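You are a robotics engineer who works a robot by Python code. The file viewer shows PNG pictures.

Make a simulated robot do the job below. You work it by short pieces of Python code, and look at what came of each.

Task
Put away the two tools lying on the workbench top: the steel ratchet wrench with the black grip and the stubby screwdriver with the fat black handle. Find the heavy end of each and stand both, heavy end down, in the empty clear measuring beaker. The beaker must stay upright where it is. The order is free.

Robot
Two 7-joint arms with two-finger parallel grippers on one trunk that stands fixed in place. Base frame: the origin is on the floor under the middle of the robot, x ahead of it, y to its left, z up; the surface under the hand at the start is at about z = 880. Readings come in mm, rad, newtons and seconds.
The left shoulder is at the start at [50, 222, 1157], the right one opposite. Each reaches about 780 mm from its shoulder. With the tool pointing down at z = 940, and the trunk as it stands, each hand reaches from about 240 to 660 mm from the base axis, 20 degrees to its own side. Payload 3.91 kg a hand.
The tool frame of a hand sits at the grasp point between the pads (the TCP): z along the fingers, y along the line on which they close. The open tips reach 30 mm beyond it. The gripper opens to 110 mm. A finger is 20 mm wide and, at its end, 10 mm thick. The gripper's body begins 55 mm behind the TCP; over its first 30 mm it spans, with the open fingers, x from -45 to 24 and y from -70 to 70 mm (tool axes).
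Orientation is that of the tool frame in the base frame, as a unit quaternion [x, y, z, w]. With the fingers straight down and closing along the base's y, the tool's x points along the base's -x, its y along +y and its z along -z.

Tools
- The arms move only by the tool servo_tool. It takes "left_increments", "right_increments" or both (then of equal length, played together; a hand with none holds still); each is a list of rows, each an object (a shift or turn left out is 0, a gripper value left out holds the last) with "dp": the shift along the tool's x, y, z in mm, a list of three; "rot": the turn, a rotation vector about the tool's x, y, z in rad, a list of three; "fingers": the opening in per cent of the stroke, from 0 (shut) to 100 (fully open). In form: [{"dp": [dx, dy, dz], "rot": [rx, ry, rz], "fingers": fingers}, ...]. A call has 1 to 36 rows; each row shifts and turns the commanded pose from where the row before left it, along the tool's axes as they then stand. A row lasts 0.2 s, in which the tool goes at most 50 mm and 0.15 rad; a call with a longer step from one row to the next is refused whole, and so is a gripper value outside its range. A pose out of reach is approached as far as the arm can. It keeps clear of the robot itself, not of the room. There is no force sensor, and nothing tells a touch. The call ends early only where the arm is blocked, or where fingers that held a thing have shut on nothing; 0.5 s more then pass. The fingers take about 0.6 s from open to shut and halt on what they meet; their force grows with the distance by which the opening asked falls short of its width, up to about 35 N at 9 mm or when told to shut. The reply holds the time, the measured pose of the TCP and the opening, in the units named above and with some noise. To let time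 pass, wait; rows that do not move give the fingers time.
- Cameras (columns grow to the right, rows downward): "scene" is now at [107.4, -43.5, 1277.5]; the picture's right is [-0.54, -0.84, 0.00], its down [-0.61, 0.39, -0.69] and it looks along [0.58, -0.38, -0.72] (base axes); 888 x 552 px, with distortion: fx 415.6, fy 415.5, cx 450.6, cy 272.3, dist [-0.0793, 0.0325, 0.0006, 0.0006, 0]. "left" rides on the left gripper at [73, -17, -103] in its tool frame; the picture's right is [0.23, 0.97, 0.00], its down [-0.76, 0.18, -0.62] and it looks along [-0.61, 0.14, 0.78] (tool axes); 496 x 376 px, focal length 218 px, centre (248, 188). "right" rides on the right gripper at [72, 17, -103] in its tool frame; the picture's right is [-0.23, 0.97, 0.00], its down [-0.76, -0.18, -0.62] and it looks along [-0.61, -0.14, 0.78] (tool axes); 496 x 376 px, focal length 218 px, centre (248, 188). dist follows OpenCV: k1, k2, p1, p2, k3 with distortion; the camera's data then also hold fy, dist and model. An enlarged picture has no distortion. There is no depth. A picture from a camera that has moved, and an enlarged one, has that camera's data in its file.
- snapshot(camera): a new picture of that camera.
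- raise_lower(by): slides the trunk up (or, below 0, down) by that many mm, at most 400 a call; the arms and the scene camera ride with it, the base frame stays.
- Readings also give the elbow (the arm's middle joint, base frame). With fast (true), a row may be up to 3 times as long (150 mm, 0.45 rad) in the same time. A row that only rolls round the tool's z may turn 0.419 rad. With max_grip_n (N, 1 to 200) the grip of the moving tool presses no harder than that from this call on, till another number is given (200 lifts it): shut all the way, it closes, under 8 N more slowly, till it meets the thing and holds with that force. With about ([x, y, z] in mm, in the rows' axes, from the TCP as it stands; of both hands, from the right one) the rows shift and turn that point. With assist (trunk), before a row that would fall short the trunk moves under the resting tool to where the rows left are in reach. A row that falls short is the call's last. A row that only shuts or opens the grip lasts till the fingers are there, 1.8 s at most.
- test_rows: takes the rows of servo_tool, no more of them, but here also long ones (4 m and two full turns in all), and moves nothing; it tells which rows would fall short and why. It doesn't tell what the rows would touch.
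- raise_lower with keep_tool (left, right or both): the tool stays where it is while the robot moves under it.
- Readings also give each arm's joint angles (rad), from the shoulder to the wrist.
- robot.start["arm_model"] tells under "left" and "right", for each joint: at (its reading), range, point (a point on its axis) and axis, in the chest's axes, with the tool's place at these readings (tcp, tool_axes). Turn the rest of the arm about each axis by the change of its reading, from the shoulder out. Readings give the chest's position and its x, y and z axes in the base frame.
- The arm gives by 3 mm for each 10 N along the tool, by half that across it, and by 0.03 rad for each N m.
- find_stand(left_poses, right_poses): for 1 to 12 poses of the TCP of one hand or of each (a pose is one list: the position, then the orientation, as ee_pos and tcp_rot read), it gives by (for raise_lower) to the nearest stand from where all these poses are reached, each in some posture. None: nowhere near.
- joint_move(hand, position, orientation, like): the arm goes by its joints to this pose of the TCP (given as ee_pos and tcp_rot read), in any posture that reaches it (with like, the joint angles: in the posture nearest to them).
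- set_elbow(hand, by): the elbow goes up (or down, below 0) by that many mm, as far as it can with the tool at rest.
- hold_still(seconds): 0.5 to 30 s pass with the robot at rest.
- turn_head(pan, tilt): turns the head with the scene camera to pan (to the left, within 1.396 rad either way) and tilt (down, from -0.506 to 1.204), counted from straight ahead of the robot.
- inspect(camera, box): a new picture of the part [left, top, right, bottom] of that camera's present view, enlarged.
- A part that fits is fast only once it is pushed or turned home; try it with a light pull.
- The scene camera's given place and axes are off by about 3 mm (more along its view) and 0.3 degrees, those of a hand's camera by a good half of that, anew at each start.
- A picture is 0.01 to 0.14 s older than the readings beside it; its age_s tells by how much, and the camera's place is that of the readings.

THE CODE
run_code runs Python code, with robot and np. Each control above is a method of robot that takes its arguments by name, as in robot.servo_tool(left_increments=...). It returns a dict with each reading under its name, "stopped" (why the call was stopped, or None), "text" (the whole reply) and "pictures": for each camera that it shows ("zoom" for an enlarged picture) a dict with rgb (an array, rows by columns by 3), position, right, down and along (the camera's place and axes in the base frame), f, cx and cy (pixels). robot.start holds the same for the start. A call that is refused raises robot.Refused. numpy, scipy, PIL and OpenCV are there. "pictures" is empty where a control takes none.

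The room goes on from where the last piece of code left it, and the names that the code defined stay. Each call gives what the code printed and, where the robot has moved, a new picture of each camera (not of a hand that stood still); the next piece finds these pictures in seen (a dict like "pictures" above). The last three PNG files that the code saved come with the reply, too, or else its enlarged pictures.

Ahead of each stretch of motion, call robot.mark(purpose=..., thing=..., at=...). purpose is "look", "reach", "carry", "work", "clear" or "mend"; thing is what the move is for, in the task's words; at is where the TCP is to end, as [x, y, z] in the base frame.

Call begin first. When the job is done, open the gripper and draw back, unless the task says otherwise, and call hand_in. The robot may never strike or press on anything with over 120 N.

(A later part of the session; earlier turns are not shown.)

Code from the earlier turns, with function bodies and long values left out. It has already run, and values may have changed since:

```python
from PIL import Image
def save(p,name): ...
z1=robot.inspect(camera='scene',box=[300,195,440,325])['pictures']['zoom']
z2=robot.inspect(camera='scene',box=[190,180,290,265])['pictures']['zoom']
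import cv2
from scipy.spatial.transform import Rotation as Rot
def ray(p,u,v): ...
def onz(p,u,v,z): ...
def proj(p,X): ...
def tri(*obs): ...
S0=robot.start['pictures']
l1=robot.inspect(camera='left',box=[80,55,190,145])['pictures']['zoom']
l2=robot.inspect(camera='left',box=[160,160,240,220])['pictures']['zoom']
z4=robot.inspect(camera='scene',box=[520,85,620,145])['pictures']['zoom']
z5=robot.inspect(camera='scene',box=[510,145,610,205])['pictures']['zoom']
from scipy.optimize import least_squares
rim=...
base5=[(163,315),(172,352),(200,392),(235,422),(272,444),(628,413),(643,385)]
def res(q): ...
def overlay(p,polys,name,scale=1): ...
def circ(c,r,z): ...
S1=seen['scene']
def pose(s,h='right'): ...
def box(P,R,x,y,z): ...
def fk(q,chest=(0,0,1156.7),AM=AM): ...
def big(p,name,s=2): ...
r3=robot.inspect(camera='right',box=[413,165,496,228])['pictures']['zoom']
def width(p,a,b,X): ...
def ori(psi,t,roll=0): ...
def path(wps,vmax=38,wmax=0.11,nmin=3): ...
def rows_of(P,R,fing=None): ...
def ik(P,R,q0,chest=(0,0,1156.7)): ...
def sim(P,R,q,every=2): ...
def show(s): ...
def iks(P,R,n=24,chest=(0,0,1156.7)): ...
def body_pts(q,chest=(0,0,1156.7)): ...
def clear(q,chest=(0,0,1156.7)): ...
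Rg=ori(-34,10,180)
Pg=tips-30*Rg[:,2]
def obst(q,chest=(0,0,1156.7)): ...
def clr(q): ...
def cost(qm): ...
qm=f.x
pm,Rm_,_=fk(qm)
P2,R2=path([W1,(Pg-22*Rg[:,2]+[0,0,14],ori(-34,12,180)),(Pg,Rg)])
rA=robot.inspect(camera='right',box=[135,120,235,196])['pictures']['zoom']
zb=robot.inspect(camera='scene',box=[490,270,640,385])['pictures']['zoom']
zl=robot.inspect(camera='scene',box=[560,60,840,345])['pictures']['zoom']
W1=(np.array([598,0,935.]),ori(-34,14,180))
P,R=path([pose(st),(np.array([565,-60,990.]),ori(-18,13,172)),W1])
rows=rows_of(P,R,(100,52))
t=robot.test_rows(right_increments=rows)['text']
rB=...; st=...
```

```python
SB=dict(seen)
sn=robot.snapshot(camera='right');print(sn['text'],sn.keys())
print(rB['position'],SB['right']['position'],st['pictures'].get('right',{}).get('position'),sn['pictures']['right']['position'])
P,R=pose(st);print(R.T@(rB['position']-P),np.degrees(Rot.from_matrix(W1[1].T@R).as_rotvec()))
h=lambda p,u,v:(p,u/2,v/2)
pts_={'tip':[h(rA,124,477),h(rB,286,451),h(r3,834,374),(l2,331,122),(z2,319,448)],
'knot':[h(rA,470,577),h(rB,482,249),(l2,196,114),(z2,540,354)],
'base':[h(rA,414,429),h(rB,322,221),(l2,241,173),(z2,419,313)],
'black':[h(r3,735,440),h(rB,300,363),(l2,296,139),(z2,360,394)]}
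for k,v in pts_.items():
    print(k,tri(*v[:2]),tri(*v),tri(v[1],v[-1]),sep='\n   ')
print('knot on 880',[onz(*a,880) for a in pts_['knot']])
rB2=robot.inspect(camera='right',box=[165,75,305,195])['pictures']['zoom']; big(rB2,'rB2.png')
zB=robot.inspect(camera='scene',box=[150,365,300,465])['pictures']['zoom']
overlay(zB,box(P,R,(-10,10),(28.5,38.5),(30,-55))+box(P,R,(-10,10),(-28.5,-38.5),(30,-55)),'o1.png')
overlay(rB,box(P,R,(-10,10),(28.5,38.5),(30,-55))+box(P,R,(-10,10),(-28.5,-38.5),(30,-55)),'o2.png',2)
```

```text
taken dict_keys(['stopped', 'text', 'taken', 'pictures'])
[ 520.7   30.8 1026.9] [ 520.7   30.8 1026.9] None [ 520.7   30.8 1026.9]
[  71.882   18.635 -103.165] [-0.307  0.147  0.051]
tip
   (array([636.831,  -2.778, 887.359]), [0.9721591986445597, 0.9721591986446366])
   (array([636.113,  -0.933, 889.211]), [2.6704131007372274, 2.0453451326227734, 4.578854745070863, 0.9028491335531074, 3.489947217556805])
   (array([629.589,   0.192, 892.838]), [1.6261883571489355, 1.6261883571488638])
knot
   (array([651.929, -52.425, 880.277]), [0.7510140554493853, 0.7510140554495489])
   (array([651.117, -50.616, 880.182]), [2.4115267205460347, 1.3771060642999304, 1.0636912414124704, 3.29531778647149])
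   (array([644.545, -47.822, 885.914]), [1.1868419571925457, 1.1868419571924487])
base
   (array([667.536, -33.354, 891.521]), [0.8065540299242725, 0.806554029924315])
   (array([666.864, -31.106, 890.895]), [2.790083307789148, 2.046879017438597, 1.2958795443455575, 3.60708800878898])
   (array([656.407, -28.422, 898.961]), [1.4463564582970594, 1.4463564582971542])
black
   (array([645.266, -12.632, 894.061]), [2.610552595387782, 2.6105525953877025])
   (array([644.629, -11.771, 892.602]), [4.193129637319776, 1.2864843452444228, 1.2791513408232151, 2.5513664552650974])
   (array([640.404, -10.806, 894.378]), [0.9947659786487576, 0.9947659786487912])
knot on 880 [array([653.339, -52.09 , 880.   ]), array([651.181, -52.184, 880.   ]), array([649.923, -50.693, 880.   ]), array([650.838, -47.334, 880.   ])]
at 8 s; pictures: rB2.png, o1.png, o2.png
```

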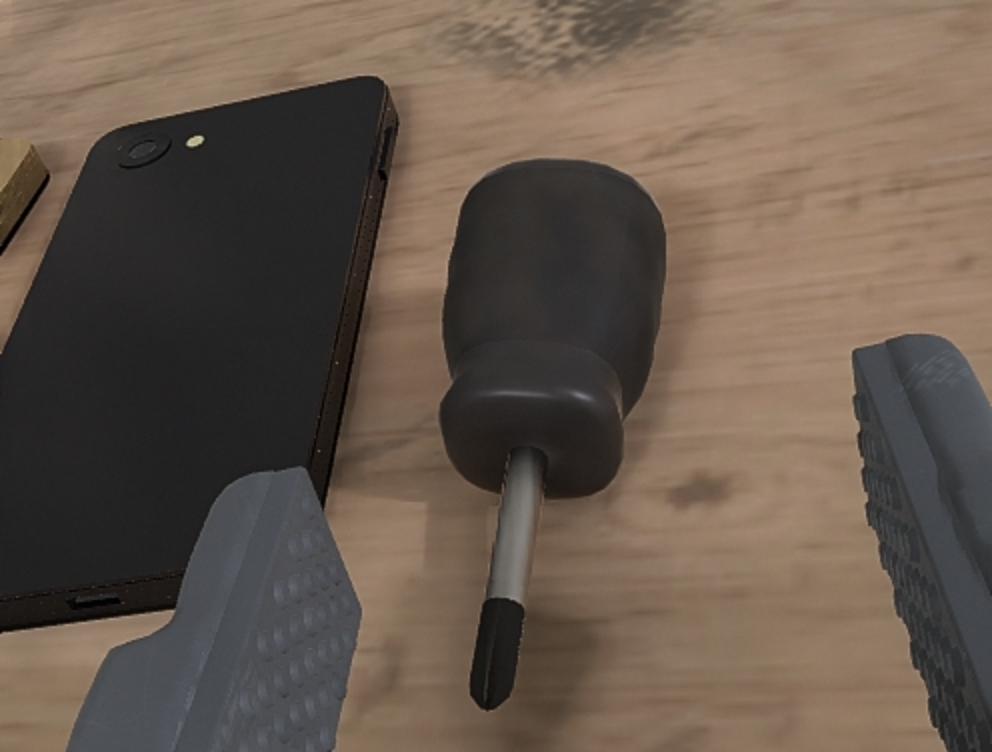

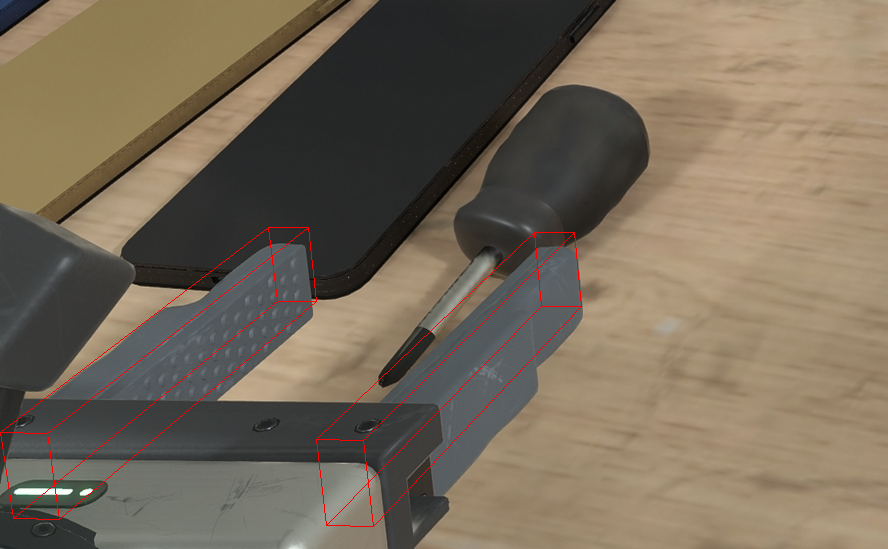

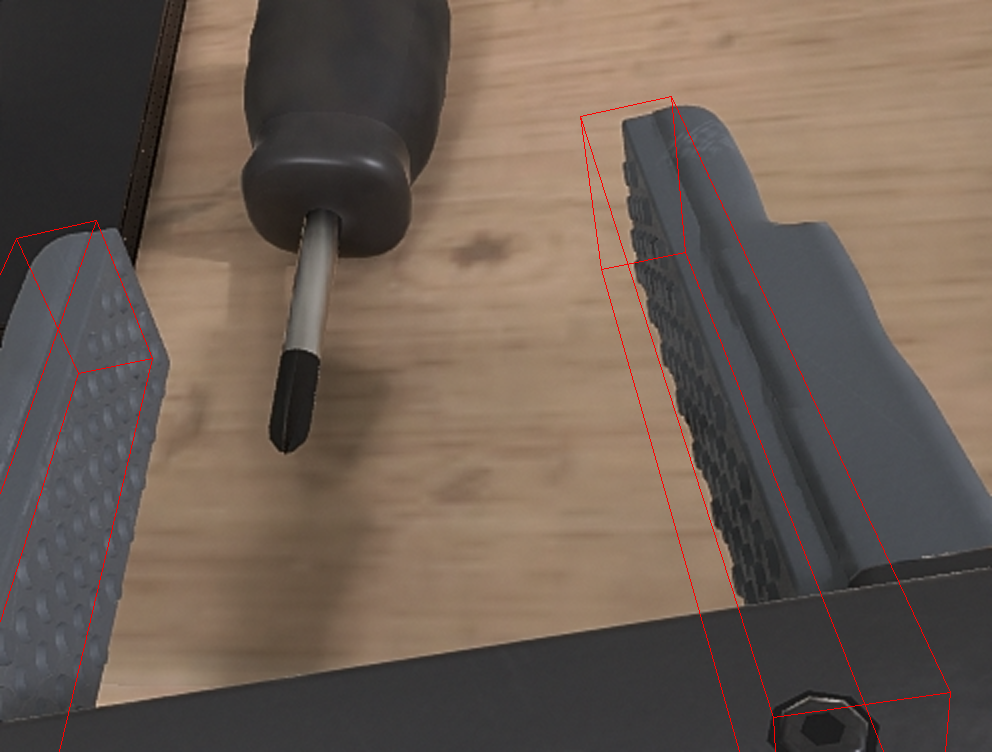

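```python
Rg=ori(-33,12,180); tips=np.array([656,-29.3,893.3]); Pg=tips-30*Rg[:,2]
def go(wps,fing=None,vmax=38,wmax=0.11,nmin=3,**kw):
    global st
    P,R=path([pose(st)]+wps,vmax,wmax,nmin);rows=rows_of(P,R,fing)
    t=robot.test_rows(right_increments=rows)['text']
    if 'every row' not in t: print(t);raise RuntimeError('not in reach')
    st=robot.servo_tool(right_increments=rows,**kw);show(st)
    p,r=pose(st);print(len(rows),'rows; err',p-P[-1],np.degrees(Rot.from_matrix(R[-1].T@r).as_rotvec()))
robot.mark(purpose='reach',thing='the stubby screwdriver',at=[float(a) for a in Pg.round()])
go([(Pg,Rg)],vmax=16)
P,R=pose(st);print('tips',P+30*R[:,2])
rC=robot.inspect(camera='right',box=[175,85,345,225])['pictures']['zoom']; big(rC,'rC.png')
zC=robot.inspect(camera='scene',box=[150,375,300,475])['pictures']['zoom']; save(zC,'zC.png')
```

```text
None 9.7 [630.8, -14.6, 901.7] 57.0 q [1.049, -0.258, -1.442, 0.653, -0.33, -1.468, -1.346] elbow [294.1, -123.5, 1016.7] chest [-0.2, -0.8, 1157.0] left [403.4, 25.8, 1187.2]
5 rows; err [-0.59  -1.282  2.163] [ 0.219  0.163 -0.06 ]
tips [655.487 -30.495 895.546]
at 10 s; pictures: scene, right, rC.png, zC.png
```

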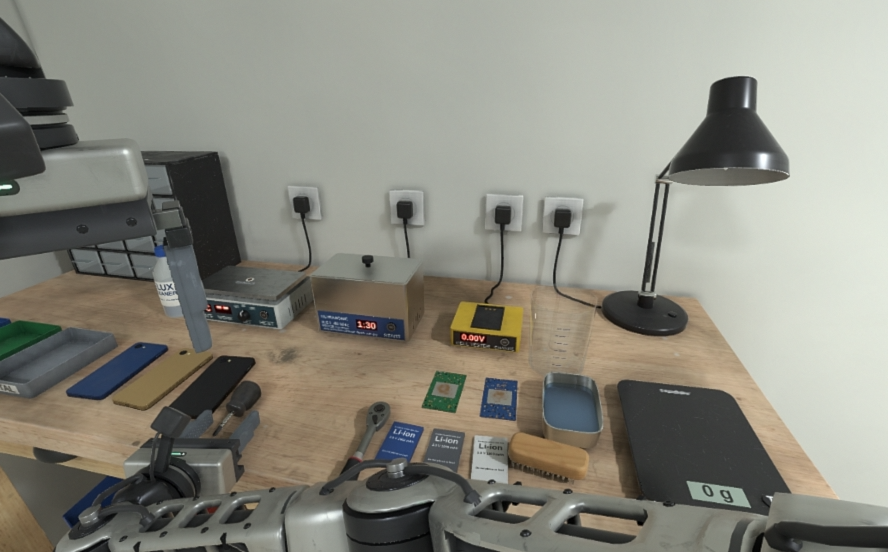

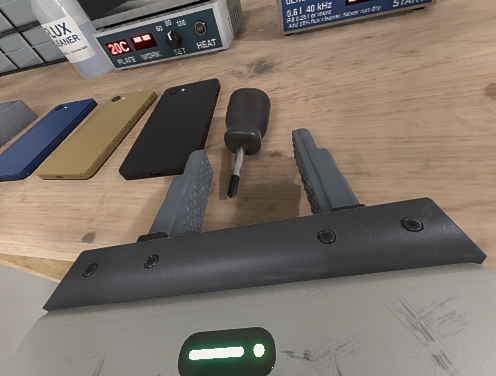

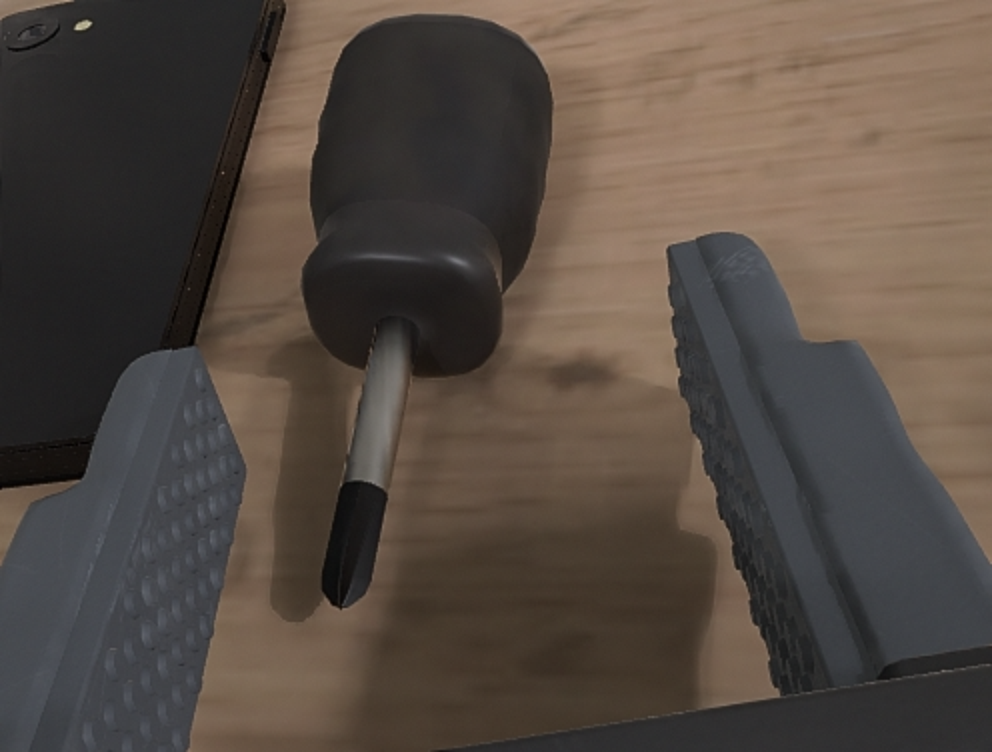

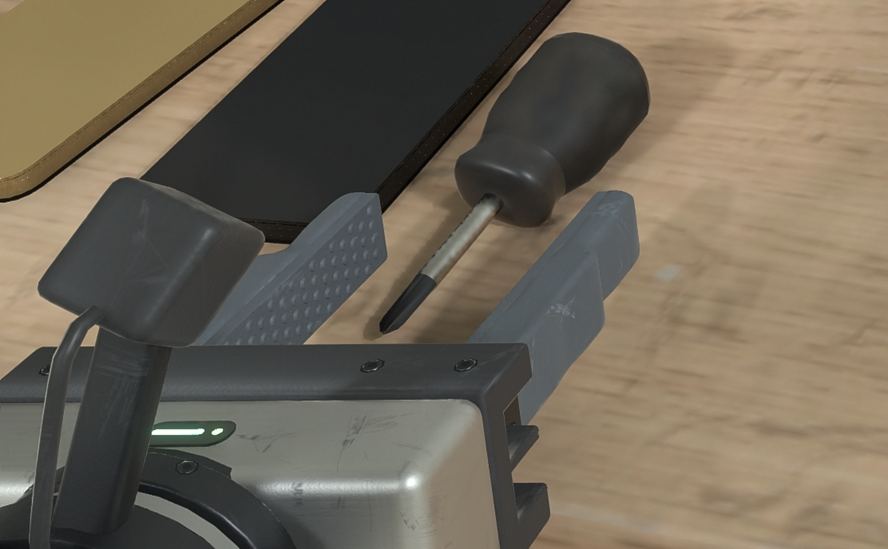

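```python
stC=st
P,R=pose(st)
print(R.T@(rC['position']-P))
for k,uv in {'tip':(341,607),'knot':(582,370),'base':(396,330)}.items():
    X,e=tri(pts_[k][0],h(rC,*uv));X2,e2=tri(pts_[k][0],pts_[k][1],h(rC,*uv));print(k,X,e,X2,e2,'tool',R.T@(X-P))
def on_tool_y(p,u,v,y,P,R):
    o,d=ray(p,u,v);o=R.T@(o-P);d=R.T@d;return o+d*(y-o[1])/d[1]
def on_tool(p,u,v,ax,val,P,R):
    o,d=ray(p,u,v);o=R.T@(o-P);d=R.T@d;return o+d*(val-o[ax])/d[ax]
print('finger corners',on_tool(*h(rC,196,347),0,10,P,R),on_tool(*h(rC,246,470),0,-10,P,R),on_tool(*h(rC,667,247),0,10,P,R))
```

```text
[  72.714   16.23  -104.95 ]
tip [639.379  -1.102 885.374] [0.6763418811116891, 0.6763418811117692] [637.773  -1.916 886.332] [1.0991749561897628, 1.3847114295057434, 1.1799650757121087] tool [-15.994 -15.997   3.257]
knot [654.465 -51.429 878.673] [0.22722140006275535, 0.2272214000629714] [653.121 -51.909 879.314] [0.6587340366021697, 1.3777608532339753, 1.0848968758617243] tool [-14.37   18.151  43.712]
base [670.076 -32.301 890.345] [0.11669493876284967, 0.11669493876288183] [668.65  -32.807 890.847] [0.6314322316445121, 1.3535106112408792, 1.0131457358792089] tool [-2.372 -6.38  44.029]
finger corners [ 10.    -28.562  26.003] [-10.    -28.954  27.389] [10.    30.195 25.757]
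at 10 s; pictures: none, as the robot has not moved
```

```python
d=np.array([0.839*4+0.5,-0.545*4+0.8,-4.5]);dl=R.T@d
rows=[{'dp':[float(a) for a in dl/2],'fingers':46},{'dp':[float(a) for a in dl/2],'fingers':40}]+[{'fingers':f} for f in (34,26,18,12,0)]
st=robot.servo_tool(right_increments=rows);show(st)
rD=robot.inspect(camera='right',box=[175,85,345,225])['pictures']['zoom']; big(rD,'rD.png')
zD=robot.inspect(camera='scene',box=[150,375,300,475])['pictures']['zoom']; save(zD,'zD.png')
```

```text
None 11.7 [635.6, -15.4, 896.6] 5.6 q [1.049, -0.279, -1.443, 0.592, -0.335, -1.431, -1.332] elbow [292.9, -122.7, 1022.2] chest [-0.2, -0.8, 1157.0] left [403.4, 25.9, 1187.2]
at 12 s; pictures: scene, right, rD.png, zD.png
```

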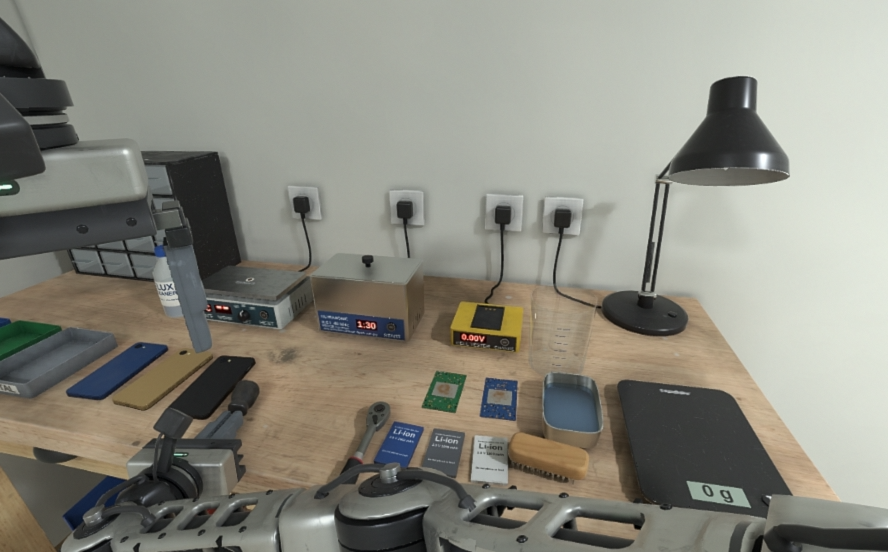

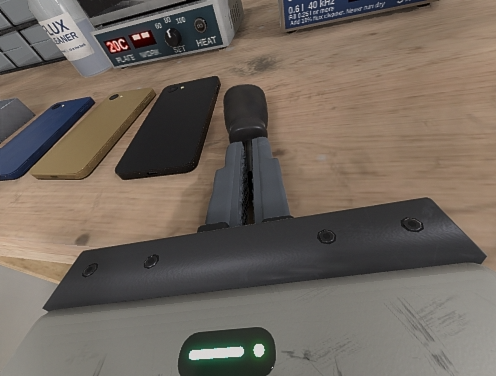

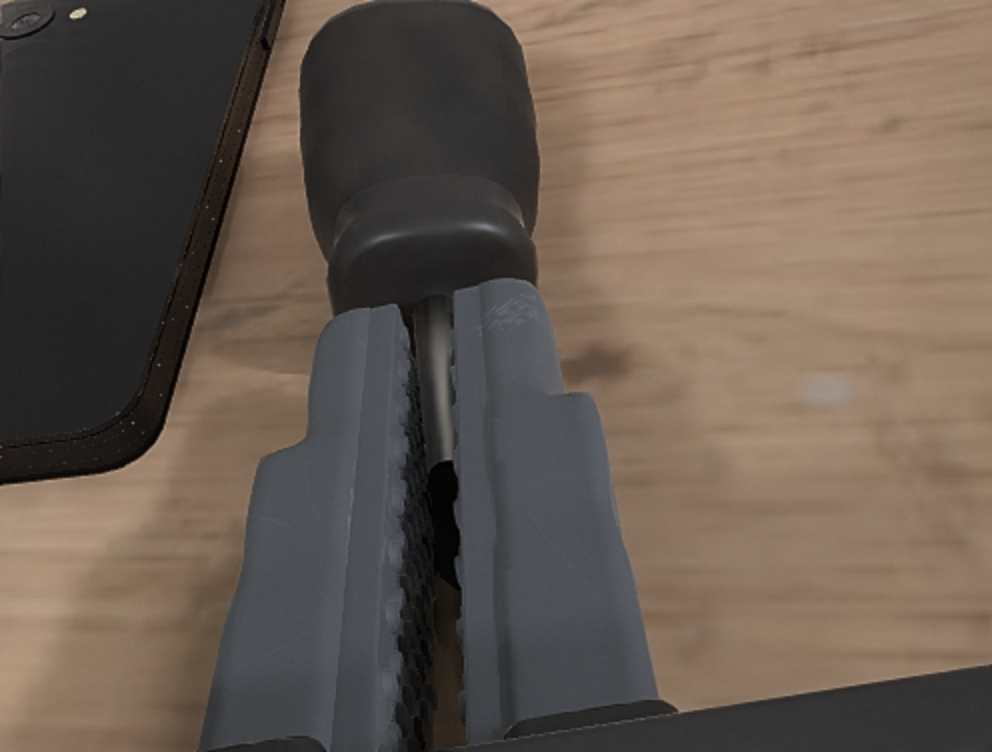

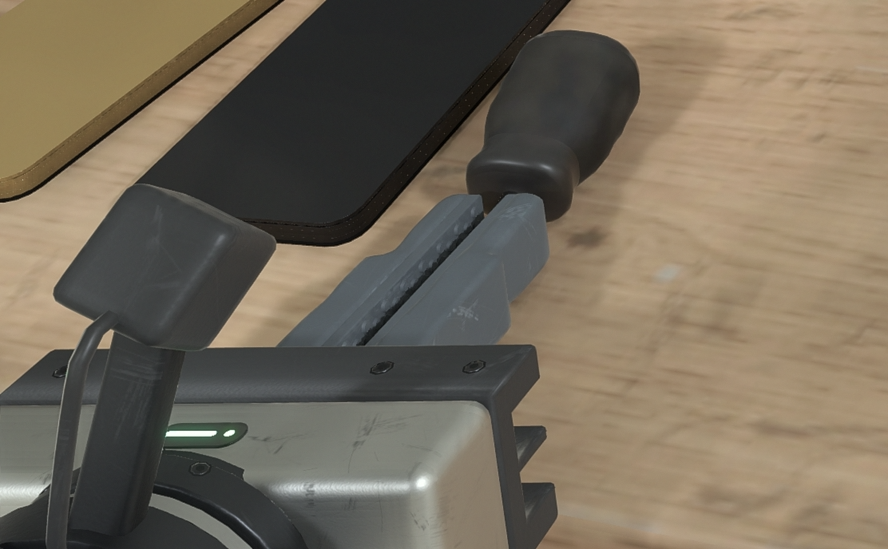

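```python
stD=st
# screwdriver length from the side view
tipW=np.array([637.8,-1.9,886.3]);baseW=np.array([668.7,-32.8,890.8]);ax=(baseW-tipW)/np.linalg.norm(baseW-tipW)
def along_axis(p,u,v,A,ax):
    o,d=ray(p,u,v);s=np.linalg.lstsq(np.stack([ax,-d],1),o-A,rcond=None)[0];n=np.cross(ax,d);return s[0],(o-A)@n/np.linalg.norm(n)
for uv in [(124,477),(414,429),(734,385),(725,340),(700,298),(665,277),(712,478),(728,440),(570,507),(560,293),(455,513),(412,335)]:
    print(uv,np.round(along_axis(*h(rA,*uv),tipW,ax),1))
P,R=pose(st)
print('in tool',on_tool(*h(rD,433,308),1,0,P,R),on_tool(*h(rD,458,592),1,0,P,R))
# lamp rods
def plane(p,a,b):
    o,d1=ray(p,*a);o,d2=ray(p,*b);n=np.cross(d1,d2);return o,n/np.linalg.norm(n)
o1,n1=plane(S0['right'],(54,244),(0,335));o2,n2=plane(zl,(381,443),(410,242))
dd=np.cross(n1,n2);dd/=dd[2];print('rod dir',dd,tri((S0['right'],60,236),(zl,380,452)))
print('hinge ends',tri((S0['right'],49,233),(zl,398,453)),tri((S0['right'],71,238),(zl,362,449)))
Rh=ori(-65,88,180)
Wa=(np.array([540,-330,1090.]),ori(-52,52,180))
Wh=(np.array([497,-487,1125.]),Rh)
P,R=path([pose(st),(np.array([622,-22,945.]),ori(-33,14,180)),(np.array([575,-170,1010.]),ori(-40,26,180)),Wa])
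q=np.array(st['right_joint angles'])
for i in range(len(P)):
    q,e=ik(P[i],R[i],q);print(i,P[i].round(),q.round(2),round(e,1),clr(q).round())
P,R=path([Wa,Wh,(Wh[0]-[0,0,150],ori(-65,96,180))])
for i in range(len(P)):
    q,e=ik(P[i],R[i],q);print(i,P[i].round(),q.round(2),round(e,1),clr(q).round(),fk(q)[2][3].round())
```

```text
(124, 477) [0.8 0.7]
(414, 429) [44.3  0.5]
(734, 385) [98.3 -1.3]
(725, 340) [98.3  6.5]
(700, 298) [95.2 14.1]
(665, 277) [89.8 18.4]
(712, 478) [ 91.  -16.2]
(728, 440) [ 95.3 -10.3]
(570, 507) [ 66.2 -16.5]
(560, 293) [71.8 18.3]
(455, 513) [ 47.7 -13.9]
(412, 335) [47.1 15.2]
in tool [-2.11   0.    48.569] [-14.566   0.      0.655]
rod dir [-0.622  1.183  1.   ] (array([ 527.706, -796.582,  925.26 ]), [0.45547199465790134, 0.45547199465793253])
hinge ends (array([ 514.574, -809.113,  926.151]), [0.4945362813954561, 0.49453628139539746]) (array([ 524.101, -755.9  ,  941.236]), [0.6484105299703143, 0.6484105299703139])
0 [636. -15. 897.] [ 1.05 -0.28 -1.44  0.58 -0.34 -1.42 -1.33] 0.0 [126. 371. 208. -10.]
1 [632. -16. 912.] [ 1.06 -0.23 -1.43  0.71 -0.32 -1.49 -1.38] 0.0 [120. 366. 210.   6.]
2 [625. -20. 938.] [ 1.09 -0.16 -1.4   0.89 -0.29 -1.58 -1.45] 0.0 [107. 355. 210.  34.]
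3 [615. -32. 959.] [ 1.1  -0.08 -1.36  1.06 -0.25 -1.67 -1.51] 0.0 [ 94. 343. 207.  57.]
4 [604. -59. 973.] [ 1.11  0.03 -1.33  1.23 -0.22 -1.75 -1.56] 0.0 [ 82. 322. 193.  73.]
5 [594. -95. 985.] [ 1.1   0.14 -1.29  1.4  -0.17 -1.81 -1.6 ] 0.0 [ 67. 296. 176.  84.]
6 [ 584. -134.  997.] [ 1.1   0.26 -1.23  1.53 -0.11 -1.86 -1.64] 0.0 [ 50. 267. 158.  94.]
7 [ 575. -169. 1010.] [ 1.1   0.35 -1.16  1.63 -0.04 -1.9  -1.68] 0.0 [ 32. 242. 140. 101.]
8 [ 567. -201. 1025.] [ 1.1   0.42 -1.08  1.69  0.05 -1.95 -1.72] 0.0 [ 29. 223. 129. 107.]
9 [ 560. -232. 1040.] [ 1.11  0.49 -0.98  1.73  0.15 -1.99 -1.76] 0.0 [ 46. 205. 114. 114.]
10 [ 553. -263. 1055.] [ 1.18  0.58 -0.97  1.74  0.33 -2.01 -1.74] 0.1 [ 79. 173. 103. 137.]
11 [ 546. -294. 1071.] [ 1.27  0.67 -0.98  1.71  0.53 -2.01 -1.72] 0.0 [110. 141.  98. 161.]
12 [ 542. -318. 1084.] [ 1.33  0.73 -0.98  1.68  0.65 -2.01 -1.73] 0.0 [133. 124. 100. 173.]
13 [ 540. -330. 1090.] [ 1.35  0.76 -0.99  1.65  0.7  -2.01 -1.74] 0.0 [146. 116. 102. 179.]
0 [ 540. -330. 1090.] [ 1.35  0.76 -0.99  1.65  0.7  -2.01 -1.74] 0.0 [146. 116. 102. 179.] [ 275. -415. 1119.]
1 [ 536. -344. 1096.] [ 1.37  0.79 -0.97  1.64  0.74 -2.01 -1.76] 0.0 [163. 110.  94. 184.] [ 269. -422. 1123.]
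2 [ 529. -371. 1105.] [ 1.39  0.85 -0.94  1.59  0.83 -2.01 -1.8 ] 0.0 [197. 101.  81. 192.] [ 258. -434. 1131.]
3 [ 520. -404. 1114.] [ 1.43  0.9  -0.92  1.5   0.93 -2.01 -1.85] 0.0 [242.  92.  74. 199.] [ 246. -446. 1142.]
4 [ 512. -433. 1120.] [ 1.49  0.95 -0.95  1.39  1.03 -2.01 -1.91] 0.0 [286.  79.  74. 204.] [ 238. -454. 1153.]
5 [ 505. -457. 1123.] [ 1.56  0.97 -1.    1.26  1.12 -2.01 -1.96] 0.0 [313.  64.  77. 207.] [ 233. -458. 1165.]
6 [ 500. -475. 1124.] [ 1.63  0.97 -1.07  1.14  1.2  -2.01 -2.  ] 0.0 [312.  49.  78. 208.] [ 231. -459. 1177.]
7 [ 498. -485. 1125.] [ 1.69  0.97 -1.15  1.02  1.27 -2.01 -2.04] 0.0 [310.  39.  79. 209.] [ 232. -457. 1187.]
8 [ 497. -487. 1124.] [ 1.73  0.95 -1.22  0.94  1.33 -2.01 -2.05] 0.0 [308.  35.  78. 208.] [ 235. -453. 1194.]
9 [ 497. -487. 1107.] [ 1.7   0.96 -1.21  0.93  1.36 -1.99 -2.05] 0.0 [309.  31.  61. 191.] [ 235. -454. 1187.]
10 [ 497. -487. 1074.] [ 1.62  0.98 -1.21  0.96  1.4  -1.94 -2.04] 0.0 [313.  26.  28. 158.] [ 230. -459. 1172.]
11 [ 497. -487. 1031.] [ 1.52  1.01 -1.21  0.98  1.44 -1.85 -2.04] 0.0 [317.  22. -14. 115.] [ 224. -464. 1155.]
12 [ 497. -487.  994.] [ 1.44  1.02 -1.22  0.98  1.46 -1.78 -2.05] 0.0 [319.  28. -14.  78.] [ 221. -466. 1141.]
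13 [ 497. -487.  975.] [ 1.4   1.02 -1.22  0.98  1.47 -1.74 -2.06] 0.0 [320.  35. -14.  59.] [ 221. -466. 1134.]
at 12 s; pictures: none, as the robot has not moved
```

```python
zh=robot.inspect(camera='scene',box=[598,270,698,340])['pictures']['zoom']; save(zh,'zh.png')
Image.fromarray(S0['right']['rgb'][180:340,0:160]).resize((960,960),Image.BICUBIC).save('rh.png')
print(onz(S0['right'],49,233,925),onz(S0['right'],71,238,925),onz(zl,398,453,925),onz(zl,362,449,925))
for uv in [(423,230),(662,220),(540,228),(555,36)]:
    o_,d_=ray(zl,*uv);print(np.degrees(np.arctan2(d_[1],d_[0])),d_[2]/np.hypot(d_[0],d_[1]))
```

```text
[ 515.998 -810.766  925.   ] [ 538.513 -780.481  925.   ] [ 515.313 -811.598  925.   ] [ 542.727 -786.942  925.   ]
-60.89884127554909 -0.16901211112906725
-72.8353608790004 -0.13689415666147367
-67.2217971711943 -0.15592787127817684
-65.40615831895343 0.029374624536382826
at 12 s; pictures: zh.png, rh.png
```

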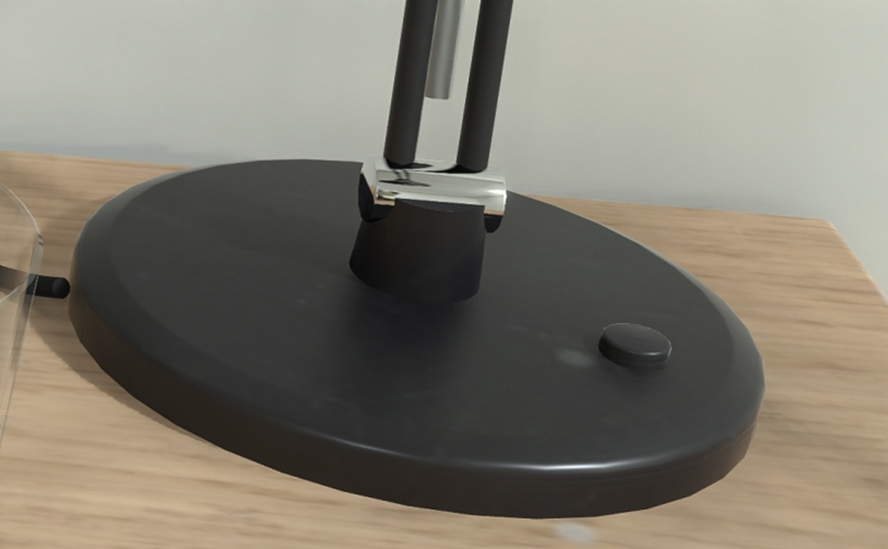

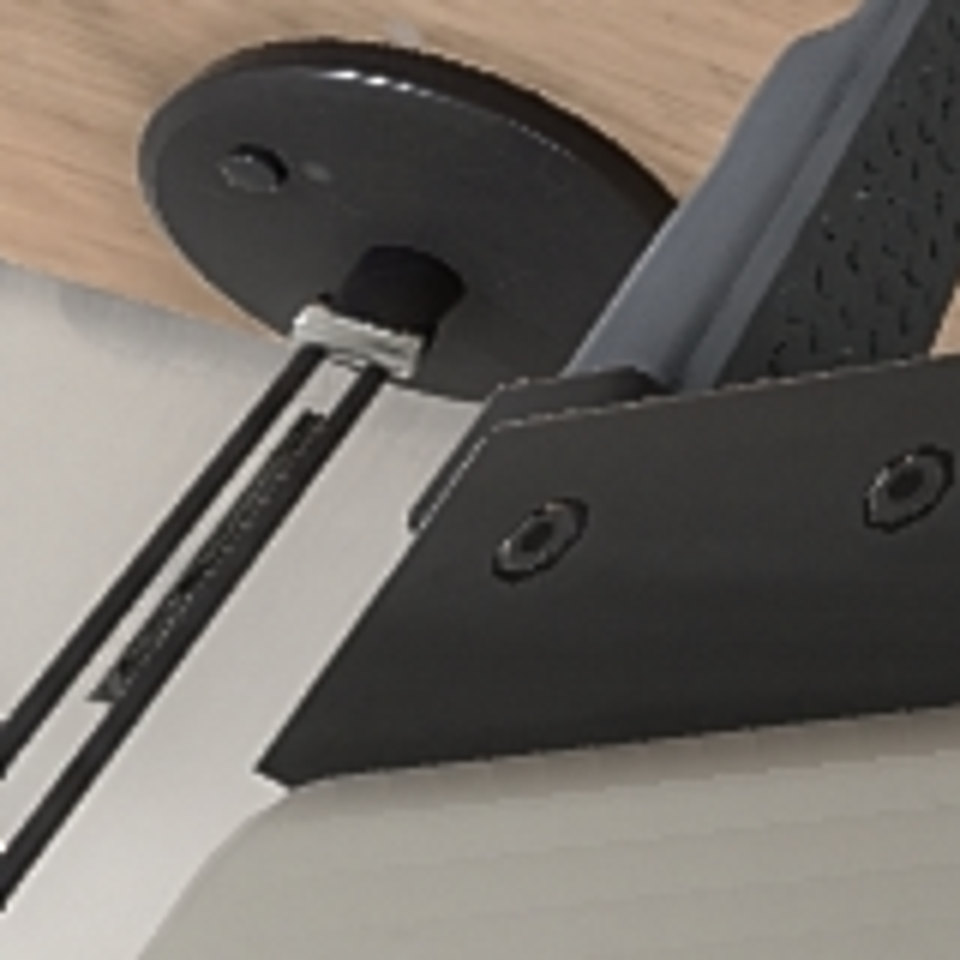

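```python
lamp=[368,-637,70,1195,1335]
def simc(wps,q=None,start=None):
    P,R=path([start or pose(st)]+wps);q=np.array(st['right_joint angles'] if q is None else q);m=[]
    for i in range(len(P)):
        q,e=ik(P[i],R[i],q);c=clr(q);m.append(c);print(i,P[i].round(),q.round(2),round(e,1),c.round())
    return q,np.min(m,0)
Wa=(np.array([550,-400,1105.]),ori(-42,56,180))
wps=[(np.array([630,-24,940.]),ori(-33,13,180)),(np.array([605,-180,990.]),ori(-33,21,180)),Wa]
q,m=simc(wps);print(m)
simc([(np.array([485,-486,1120.]),ori(-50,80,180)),(np.array([490,-492,977.]),ori(-50,94,180))],q,Wa)
if m[0]>50:
    robot.mark(purpose='carry',thing='the stubby screwdriver, handle down into the measuring beaker',at=[490,-492,977])
    go(wps);stE=st
    P,R=pose(st);u,v=proj(S1,P+R@[8,0,45])[0]
    zE=robot.inspect(camera='scene',box=[int(u-70),int(v-50),int(u+70),int(v+50)])['pictures']['zoom']; save(zE,'zE.png')
    rE=robot.inspect(camera='right',box=[175,70,345,210])['pictures']['zoom']; big(rE,'rE.png')
```

```text
0 [636. -15. 897.] [ 1.05 -0.28 -1.44  0.58 -0.34 -1.42 -1.33] 0.0 [126. 393. 208. -10.]
1 [634. -17. 912.] [ 1.07 -0.24 -1.43  0.69 -0.32 -1.48 -1.37] 0.0 [119. 389. 208.   6.]
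2 [631. -23. 937.] [ 1.09 -0.17 -1.4   0.85 -0.29 -1.56 -1.44] 0.0 [107. 378. 205.  32.]
3 [626. -40. 953.] [ 1.1  -0.08 -1.38  1.01 -0.27 -1.62 -1.49] 0.0 [100. 363. 194.  50.]
4 [621. -71. 964.] [ 1.1   0.05 -1.35  1.19 -0.24 -1.66 -1.54] 0.0 [ 94. 337. 173.  62.]
5 [ 616. -109.  972.] [ 1.1   0.19 -1.32  1.35 -0.2  -1.68 -1.58] 0.0 [ 89. 303. 148.  72.]
6 [ 610. -149.  981.] [ 1.09  0.32 -1.28  1.49 -0.14 -1.68 -1.62] 0.0 [ 82. 269. 127.  80.]
7 [ 604. -184.  992.] [ 1.09  0.43 -1.23  1.59 -0.07 -1.68 -1.66] 0.0 [ 73. 241. 104.  90.]
8 [ 598. -215. 1005.] [ 1.1   0.52 -1.17  1.67  0.03 -1.68 -1.71] 0.0 [ 73. 218.  89. 101.]
9 [ 591. -246. 1019.] [ 1.11  0.6  -1.1   1.72  0.15 -1.7  -1.76] 0.0 [ 85. 198.  79. 114.]
10 [ 584. -277. 1034.] [ 1.13  0.68 -1.02  1.74  0.28 -1.72 -1.82] 0.0 [107. 180.  70. 127.]
11 [ 576. -307. 1049.] [ 1.15  0.74 -0.95  1.73  0.41 -1.74 -1.89] 0.0 [138. 164.  64. 141.]
12 [ 568. -337. 1066.] [ 1.18  0.79 -0.88  1.7   0.53 -1.78 -1.96] 0.0 [168. 151.  68. 153.]
13 [ 560. -367. 1084.] [ 1.22  0.83 -0.82  1.64  0.64 -1.82 -2.03] 0.0 [196. 140.  71. 165.]
14 [ 553. -389. 1098.] [ 1.26  0.85 -0.78  1.58  0.71 -1.86 -2.1 ] 0.0 [221. 132.  67. 175.]
15 [ 550. -400. 1105.] [ 1.28  0.86 -0.77  1.55  0.74 -1.88 -2.13] 0.0 [234. 129.  68. 180.]
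[ 73.069 128.509  64.475 -10.153]
0 [ 550. -400. 1105.] [ 1.28  0.86 -0.77  1.55  0.74 -1.88 -2.13] 0.0 [234. 129.  68. 180.]
1 [ 541. -411. 1109.] [ 1.29  0.88 -0.75  1.54  0.78 -1.91 -2.14] 0.0 [248. 122.  68. 183.]
2 [ 524. -433. 1114.] [ 1.3   0.93 -0.71  1.5   0.85 -1.95 -2.18] 0.0 [276. 108.  70. 188.]
3 [ 505. -458. 1118.] [ 1.32  0.97 -0.69  1.43  0.92 -2.01 -2.21] 0.0 [311.  82.  73. 196.]
4 [ 491. -476. 1120.] [ 1.43  1.03 -0.82  1.35  1.06 -2.01 -2.21] 0.0 [320.  59.  74. 204.]
5 [ 485. -486. 1120.] [ 1.53  1.05 -0.95  1.25  1.17 -2.01 -2.22] 0.0 [320.  46.  74. 204.]
6 [ 485. -488. 1111.] [ 1.56  1.04 -1.01  1.17  1.23 -2.01 -2.24] 0.0 [318.  42.  65. 195.]
7 [ 486. -490. 1081.] [ 1.5   1.04 -1.01  1.14  1.26 -1.97 -2.25] 0.0 [319.  46.  35. 165.]
8 [ 487. -491. 1037.] [ 1.4   1.05 -1.01  1.11  1.3  -1.9  -2.27] 0.0 [322.  43.  -9. 121.]
9 [ 489. -492.  998.] [ 1.33  1.04 -1.02  1.07  1.33 -1.83 -2.29] 0.0 [323.  44. -14.  82.]
10 [ 490. -492.  977.] [ 1.29  1.02 -1.03  1.03  1.34 -1.8  -2.31] 0.0 [323.  50. -14.  61.]
None 15.1 [549.6, -399.9, 1104.3] 0.1 q [1.29, 0.864, -0.78, 1.546, 0.75, -1.88, -2.126] elbow [248.0, -438.0, 1112.6] chest [0.7, 0.0, 1155.8] left [403.4, 25.9, 1187.2]
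15 rows; err [-0.4  0.1 -0.7] [-0.071 -0.311 -0.265]
at 15 s; pictures: scene, right, zE.png, rE.png
```

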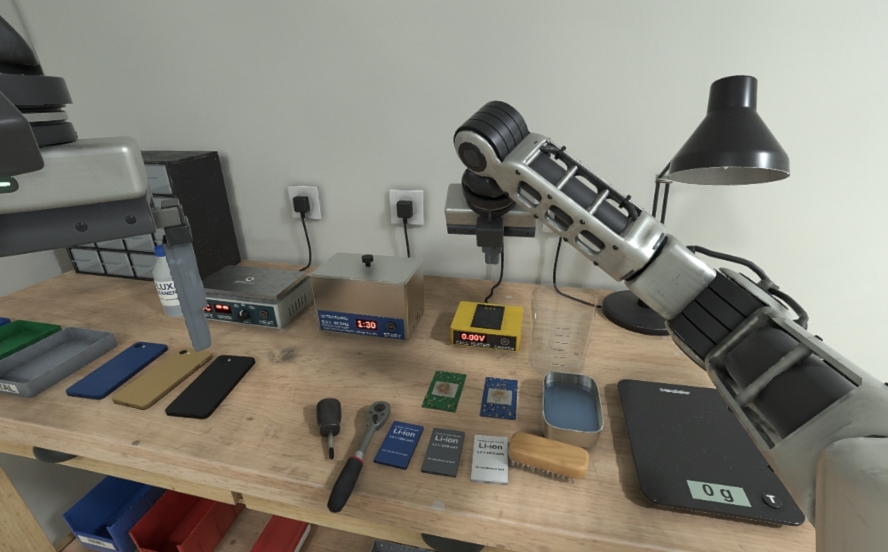

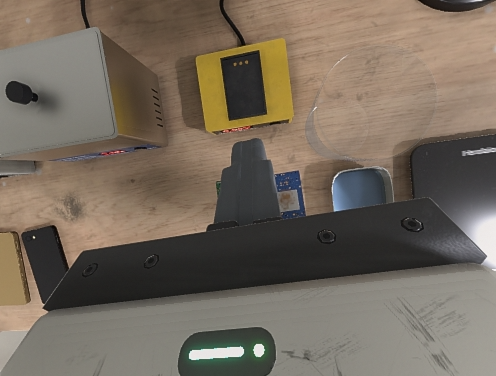

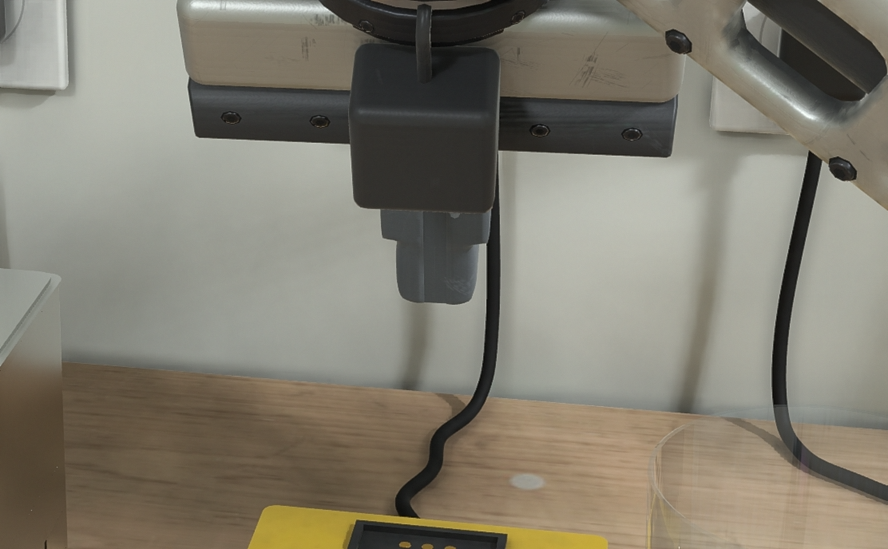

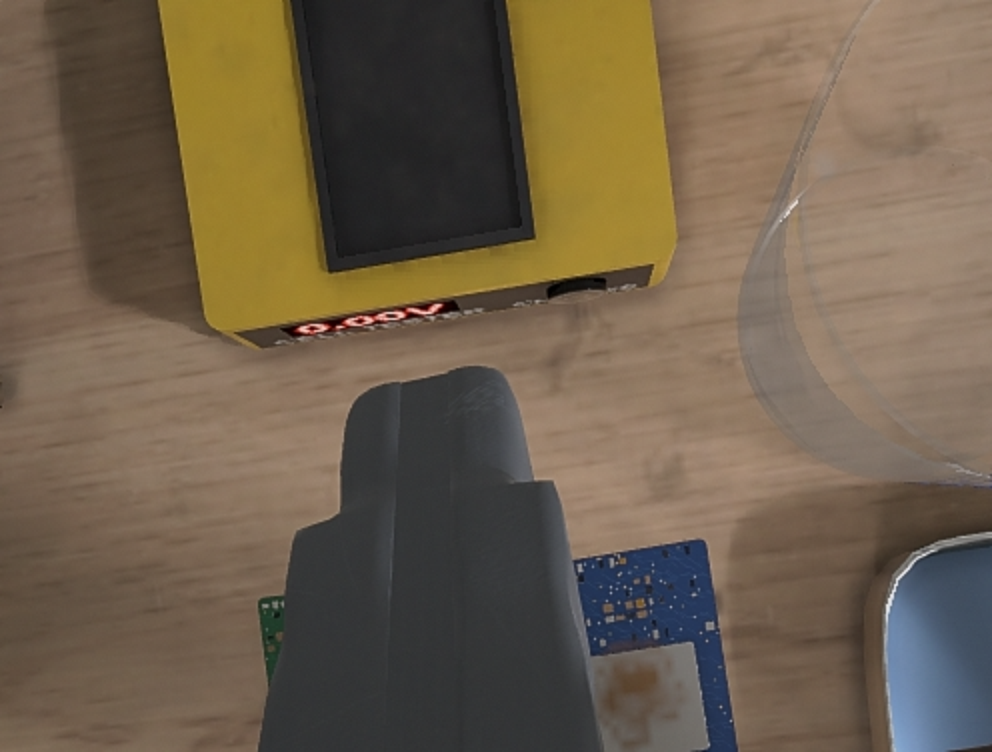

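```python
SE=dict(seen)
zF=robot.inspect(camera='scene',box=[290,385,440,520])['pictures']['zoom']; save(zF,'zF.png')
u,v=proj(S0['left'],onz(SE['scene'],329,428,890))[0];print(u,v)
lF=robot.inspect(camera='left',box=[80,60,220,180])['pictures']['zoom']; big(lF,'lF.png')
rF=robot.inspect(camera='right',box=[290,35,455,175])['pictures']['zoom']; big(rF,'rF.png')
print(onz(SE['scene'],331,459,887),onz(SE['scene'],329,407,897))
```

```text
148.7672471515462 137.2484623433238
[ 511.121 -124.947  887.   ] [ 593.001 -150.732  897.   ]
at 15 s; pictures: zF.png, lF.png, rF.png
```

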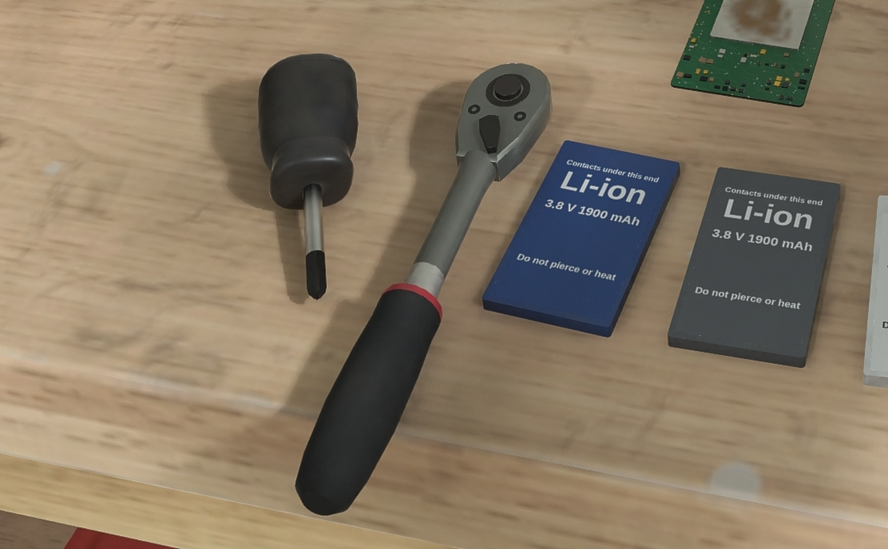

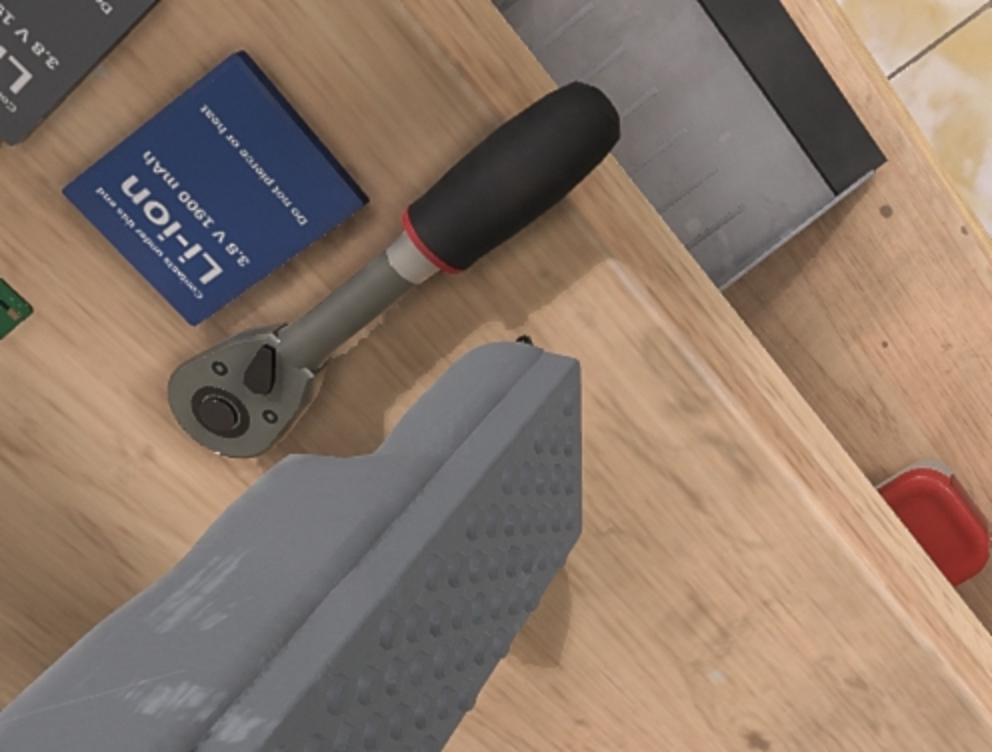

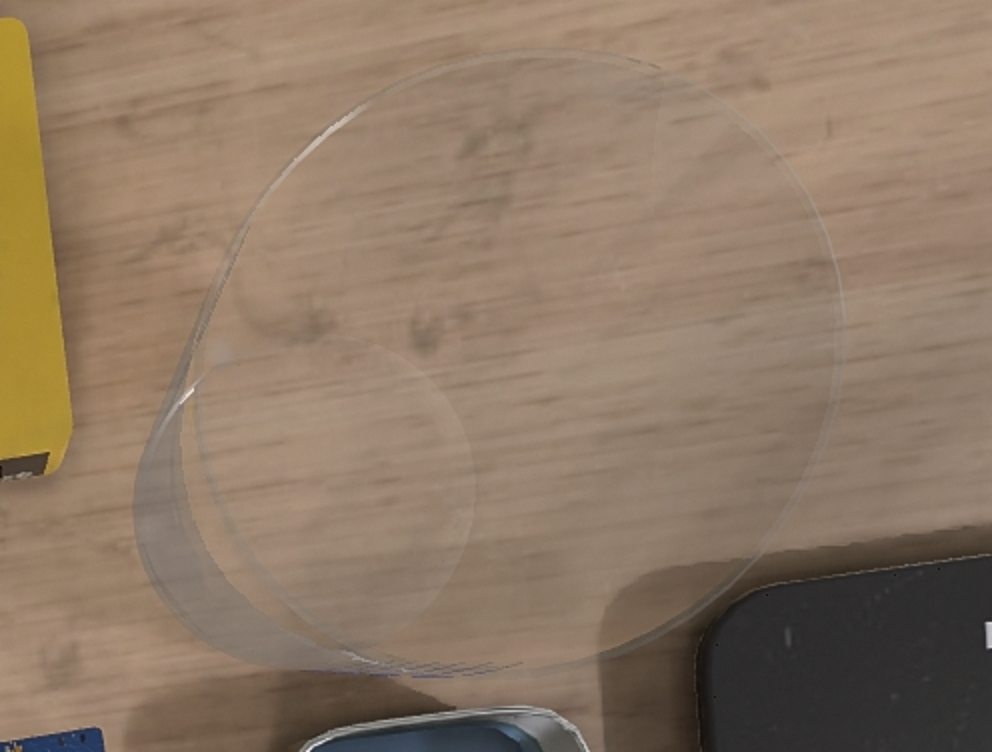

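```python
rimF=[(540,46),(660,67),(750,118),(815,205),(846,320),(835,420),(797,510),(745,578),(670,632),(600,660),(365,102),(300,152),(247,222),(197,420),(208,490),(245,575)]
baseF=[(133,510),(140,555),(165,605),(210,645),(270,668),(140,465)]
floorL=[(180,430),(183,480),(205,545),(250,600),(310,640)]
floorR=[(476,480),(465,420),(430,375),(380,347),(330,337),(440,590),(465,545)]
def fitc(p,uvs,z,s=2):
    X=np.array([onz(p,u/s,v/s,z)[:2] for u,v in uvs])
    f=least_squares(lambda q:np.linalg.norm(X-q[:2],axis=1)-q[2],[507,-512,48]);return f.x.round(1),np.abs(f.fun).max().round(1)
for z in (1000,1005,1010,1015): print('rim',z,fitc(rF,rimF,z),fitc(z4,rim,z,1))
print('base',fitc(rF,baseF,880),fitc(z5,base5,880,1))
for z in (883,890,900,910): print('floor',z,fitc(rF,floorL+floorR,z),fitc(rF,floorL,z),fitc(rF,floorR,z),fitc(rF,floorR+baseF,z))
def enh(p,name,s=2):
    g=p['rgb'].astype(float);g=np.clip((g-g.mean((0,1)))*3+128,0,255).astype(np.uint8)
    Image.fromarray(g).resize((g.shape[1]*s,g.shape[0]*s),Image.BICUBIC).save(name)
zG=robot.inspect(camera='scene',box=[490,275,640,385])['pictures']['zoom']
def sat(p,name,s=2):
    g=p['rgb'].astype(float);r=g[...,2]/(g[...,0]+1);r=cv2.GaussianBlur(r,(0,0),0.8);a,b=np.percentile(r,[20,85]);g=np.clip((r-a)/(b-a)*255,0,255).astype(np.uint8)
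    Image.fromarray(g).resize((g.shape[1]*s,g.shape[0]*s),Image.BICUBIC).save(name)
sat(rF,'o1.png');enh(zG,'o2.png',1)
for z in (886,888,890,892):print(z,onz(zF,317,299,z),onz(*h(lF,524,337),z))
print(onz(zF,313,191,891.5),onz(z2,419,313,891.5),onz(z2,319,448,887))
print(SE['scene']['position'],S1['position'],onz(zF,508,86,908),onz(z1,484,108,908),onz(*h(lF,215,411),908),onz(l1,126,297,908))
```

```text
rim 1000 (array([ 501.3, -518. ,   54.9]), np.float64(1.6)) (array([ 521.1, -528.1,   53.5]), np.float64(0.6))
rim 1005 (array([ 502.1, -515.8,   53.8]), np.float64(1.6)) (array([ 513.6, -519.4,   52.5]), np.float64(0.6))
rim 1010 (array([ 503. , -513.5,   52.6]), np.float64(1.5)) (array([ 506.2, -510.7,   51.6]), np.float64(0.6))
rim 1015 (array([ 503.8, -511.2,   51.4]), np.float64(1.5)) (array([ 498.7, -501.9,   50.6]), np.float64(0.6))
base (array([ 502.4, -514.9,   46.8]), np.float64(0.2)) (array([ 508.7, -514.3,   45.7]), np.float64(0.4))
floor 883 (array([ 500.1, -520.9,   39.6]), np.float64(4.2)) (array([ 491.8, -546.5,   62.7]), np.float64(0.2)) (array([ 501.6, -516.6,   42.8]), np.float64(0.5)) (array([ 503.2, -513.4,   45.7]), np.float64(1.2))
floor 890 (array([ 500.9, -518.7,   38.8]), np.float64(4.1)) (array([ 492.8, -543.8,   61.4]), np.float64(0.2)) (array([ 502.3, -514.5,   41.9]), np.float64(0.4)) (array([ 503.9, -511.3,   44.8]), np.float64(1.2))
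floor 900 (array([ 502.1, -515.6,   37.6]), np.float64(4.0)) (array([ 494.2, -539.9,   59.6]), np.float64(0.2)) (array([ 503.5, -511.6,   40.7]), np.float64(0.4)) (array([ 505. , -508.4,   43.4]), np.float64(1.2))
floor 910 (array([ 503.2, -512.5,   36.5]), np.float64(3.9)) (array([ 495.6, -536.1,   57.8]), np.float64(0.2)) (array([ 504.6, -508.6,   39.5]), np.float64(0.4)) (array([ 506.1, -505.6,   42.1]), np.float64(1.1))
886 [ 510.816 -125.639  886.   ] [ 511.575 -128.052  886.   ]
888 [ 508.962 -125.283  888.   ] [ 510.677 -127.376  888.   ]
890 [ 507.109 -124.927  890.   ] [ 509.779 -126.7    890.   ]
892 [ 505.255 -124.57   892.   ] [ 508.882 -126.024  892.   ]
[ 550.337 -137.691  891.5  ] [664.836 -27.605 891.5  ] [635.521   1.896 887.   ]
[ 117.5  -50.  1310.4] [ 117.6  -50.  1311.2] [ 543.723 -207.998  908.   ] [ 544.901 -205.882  908.   ] [ 544.867 -209.01   908.   ] [ 545.737 -208.08   908.   ]
at 15 s; pictures: o1.png, o2.png
```

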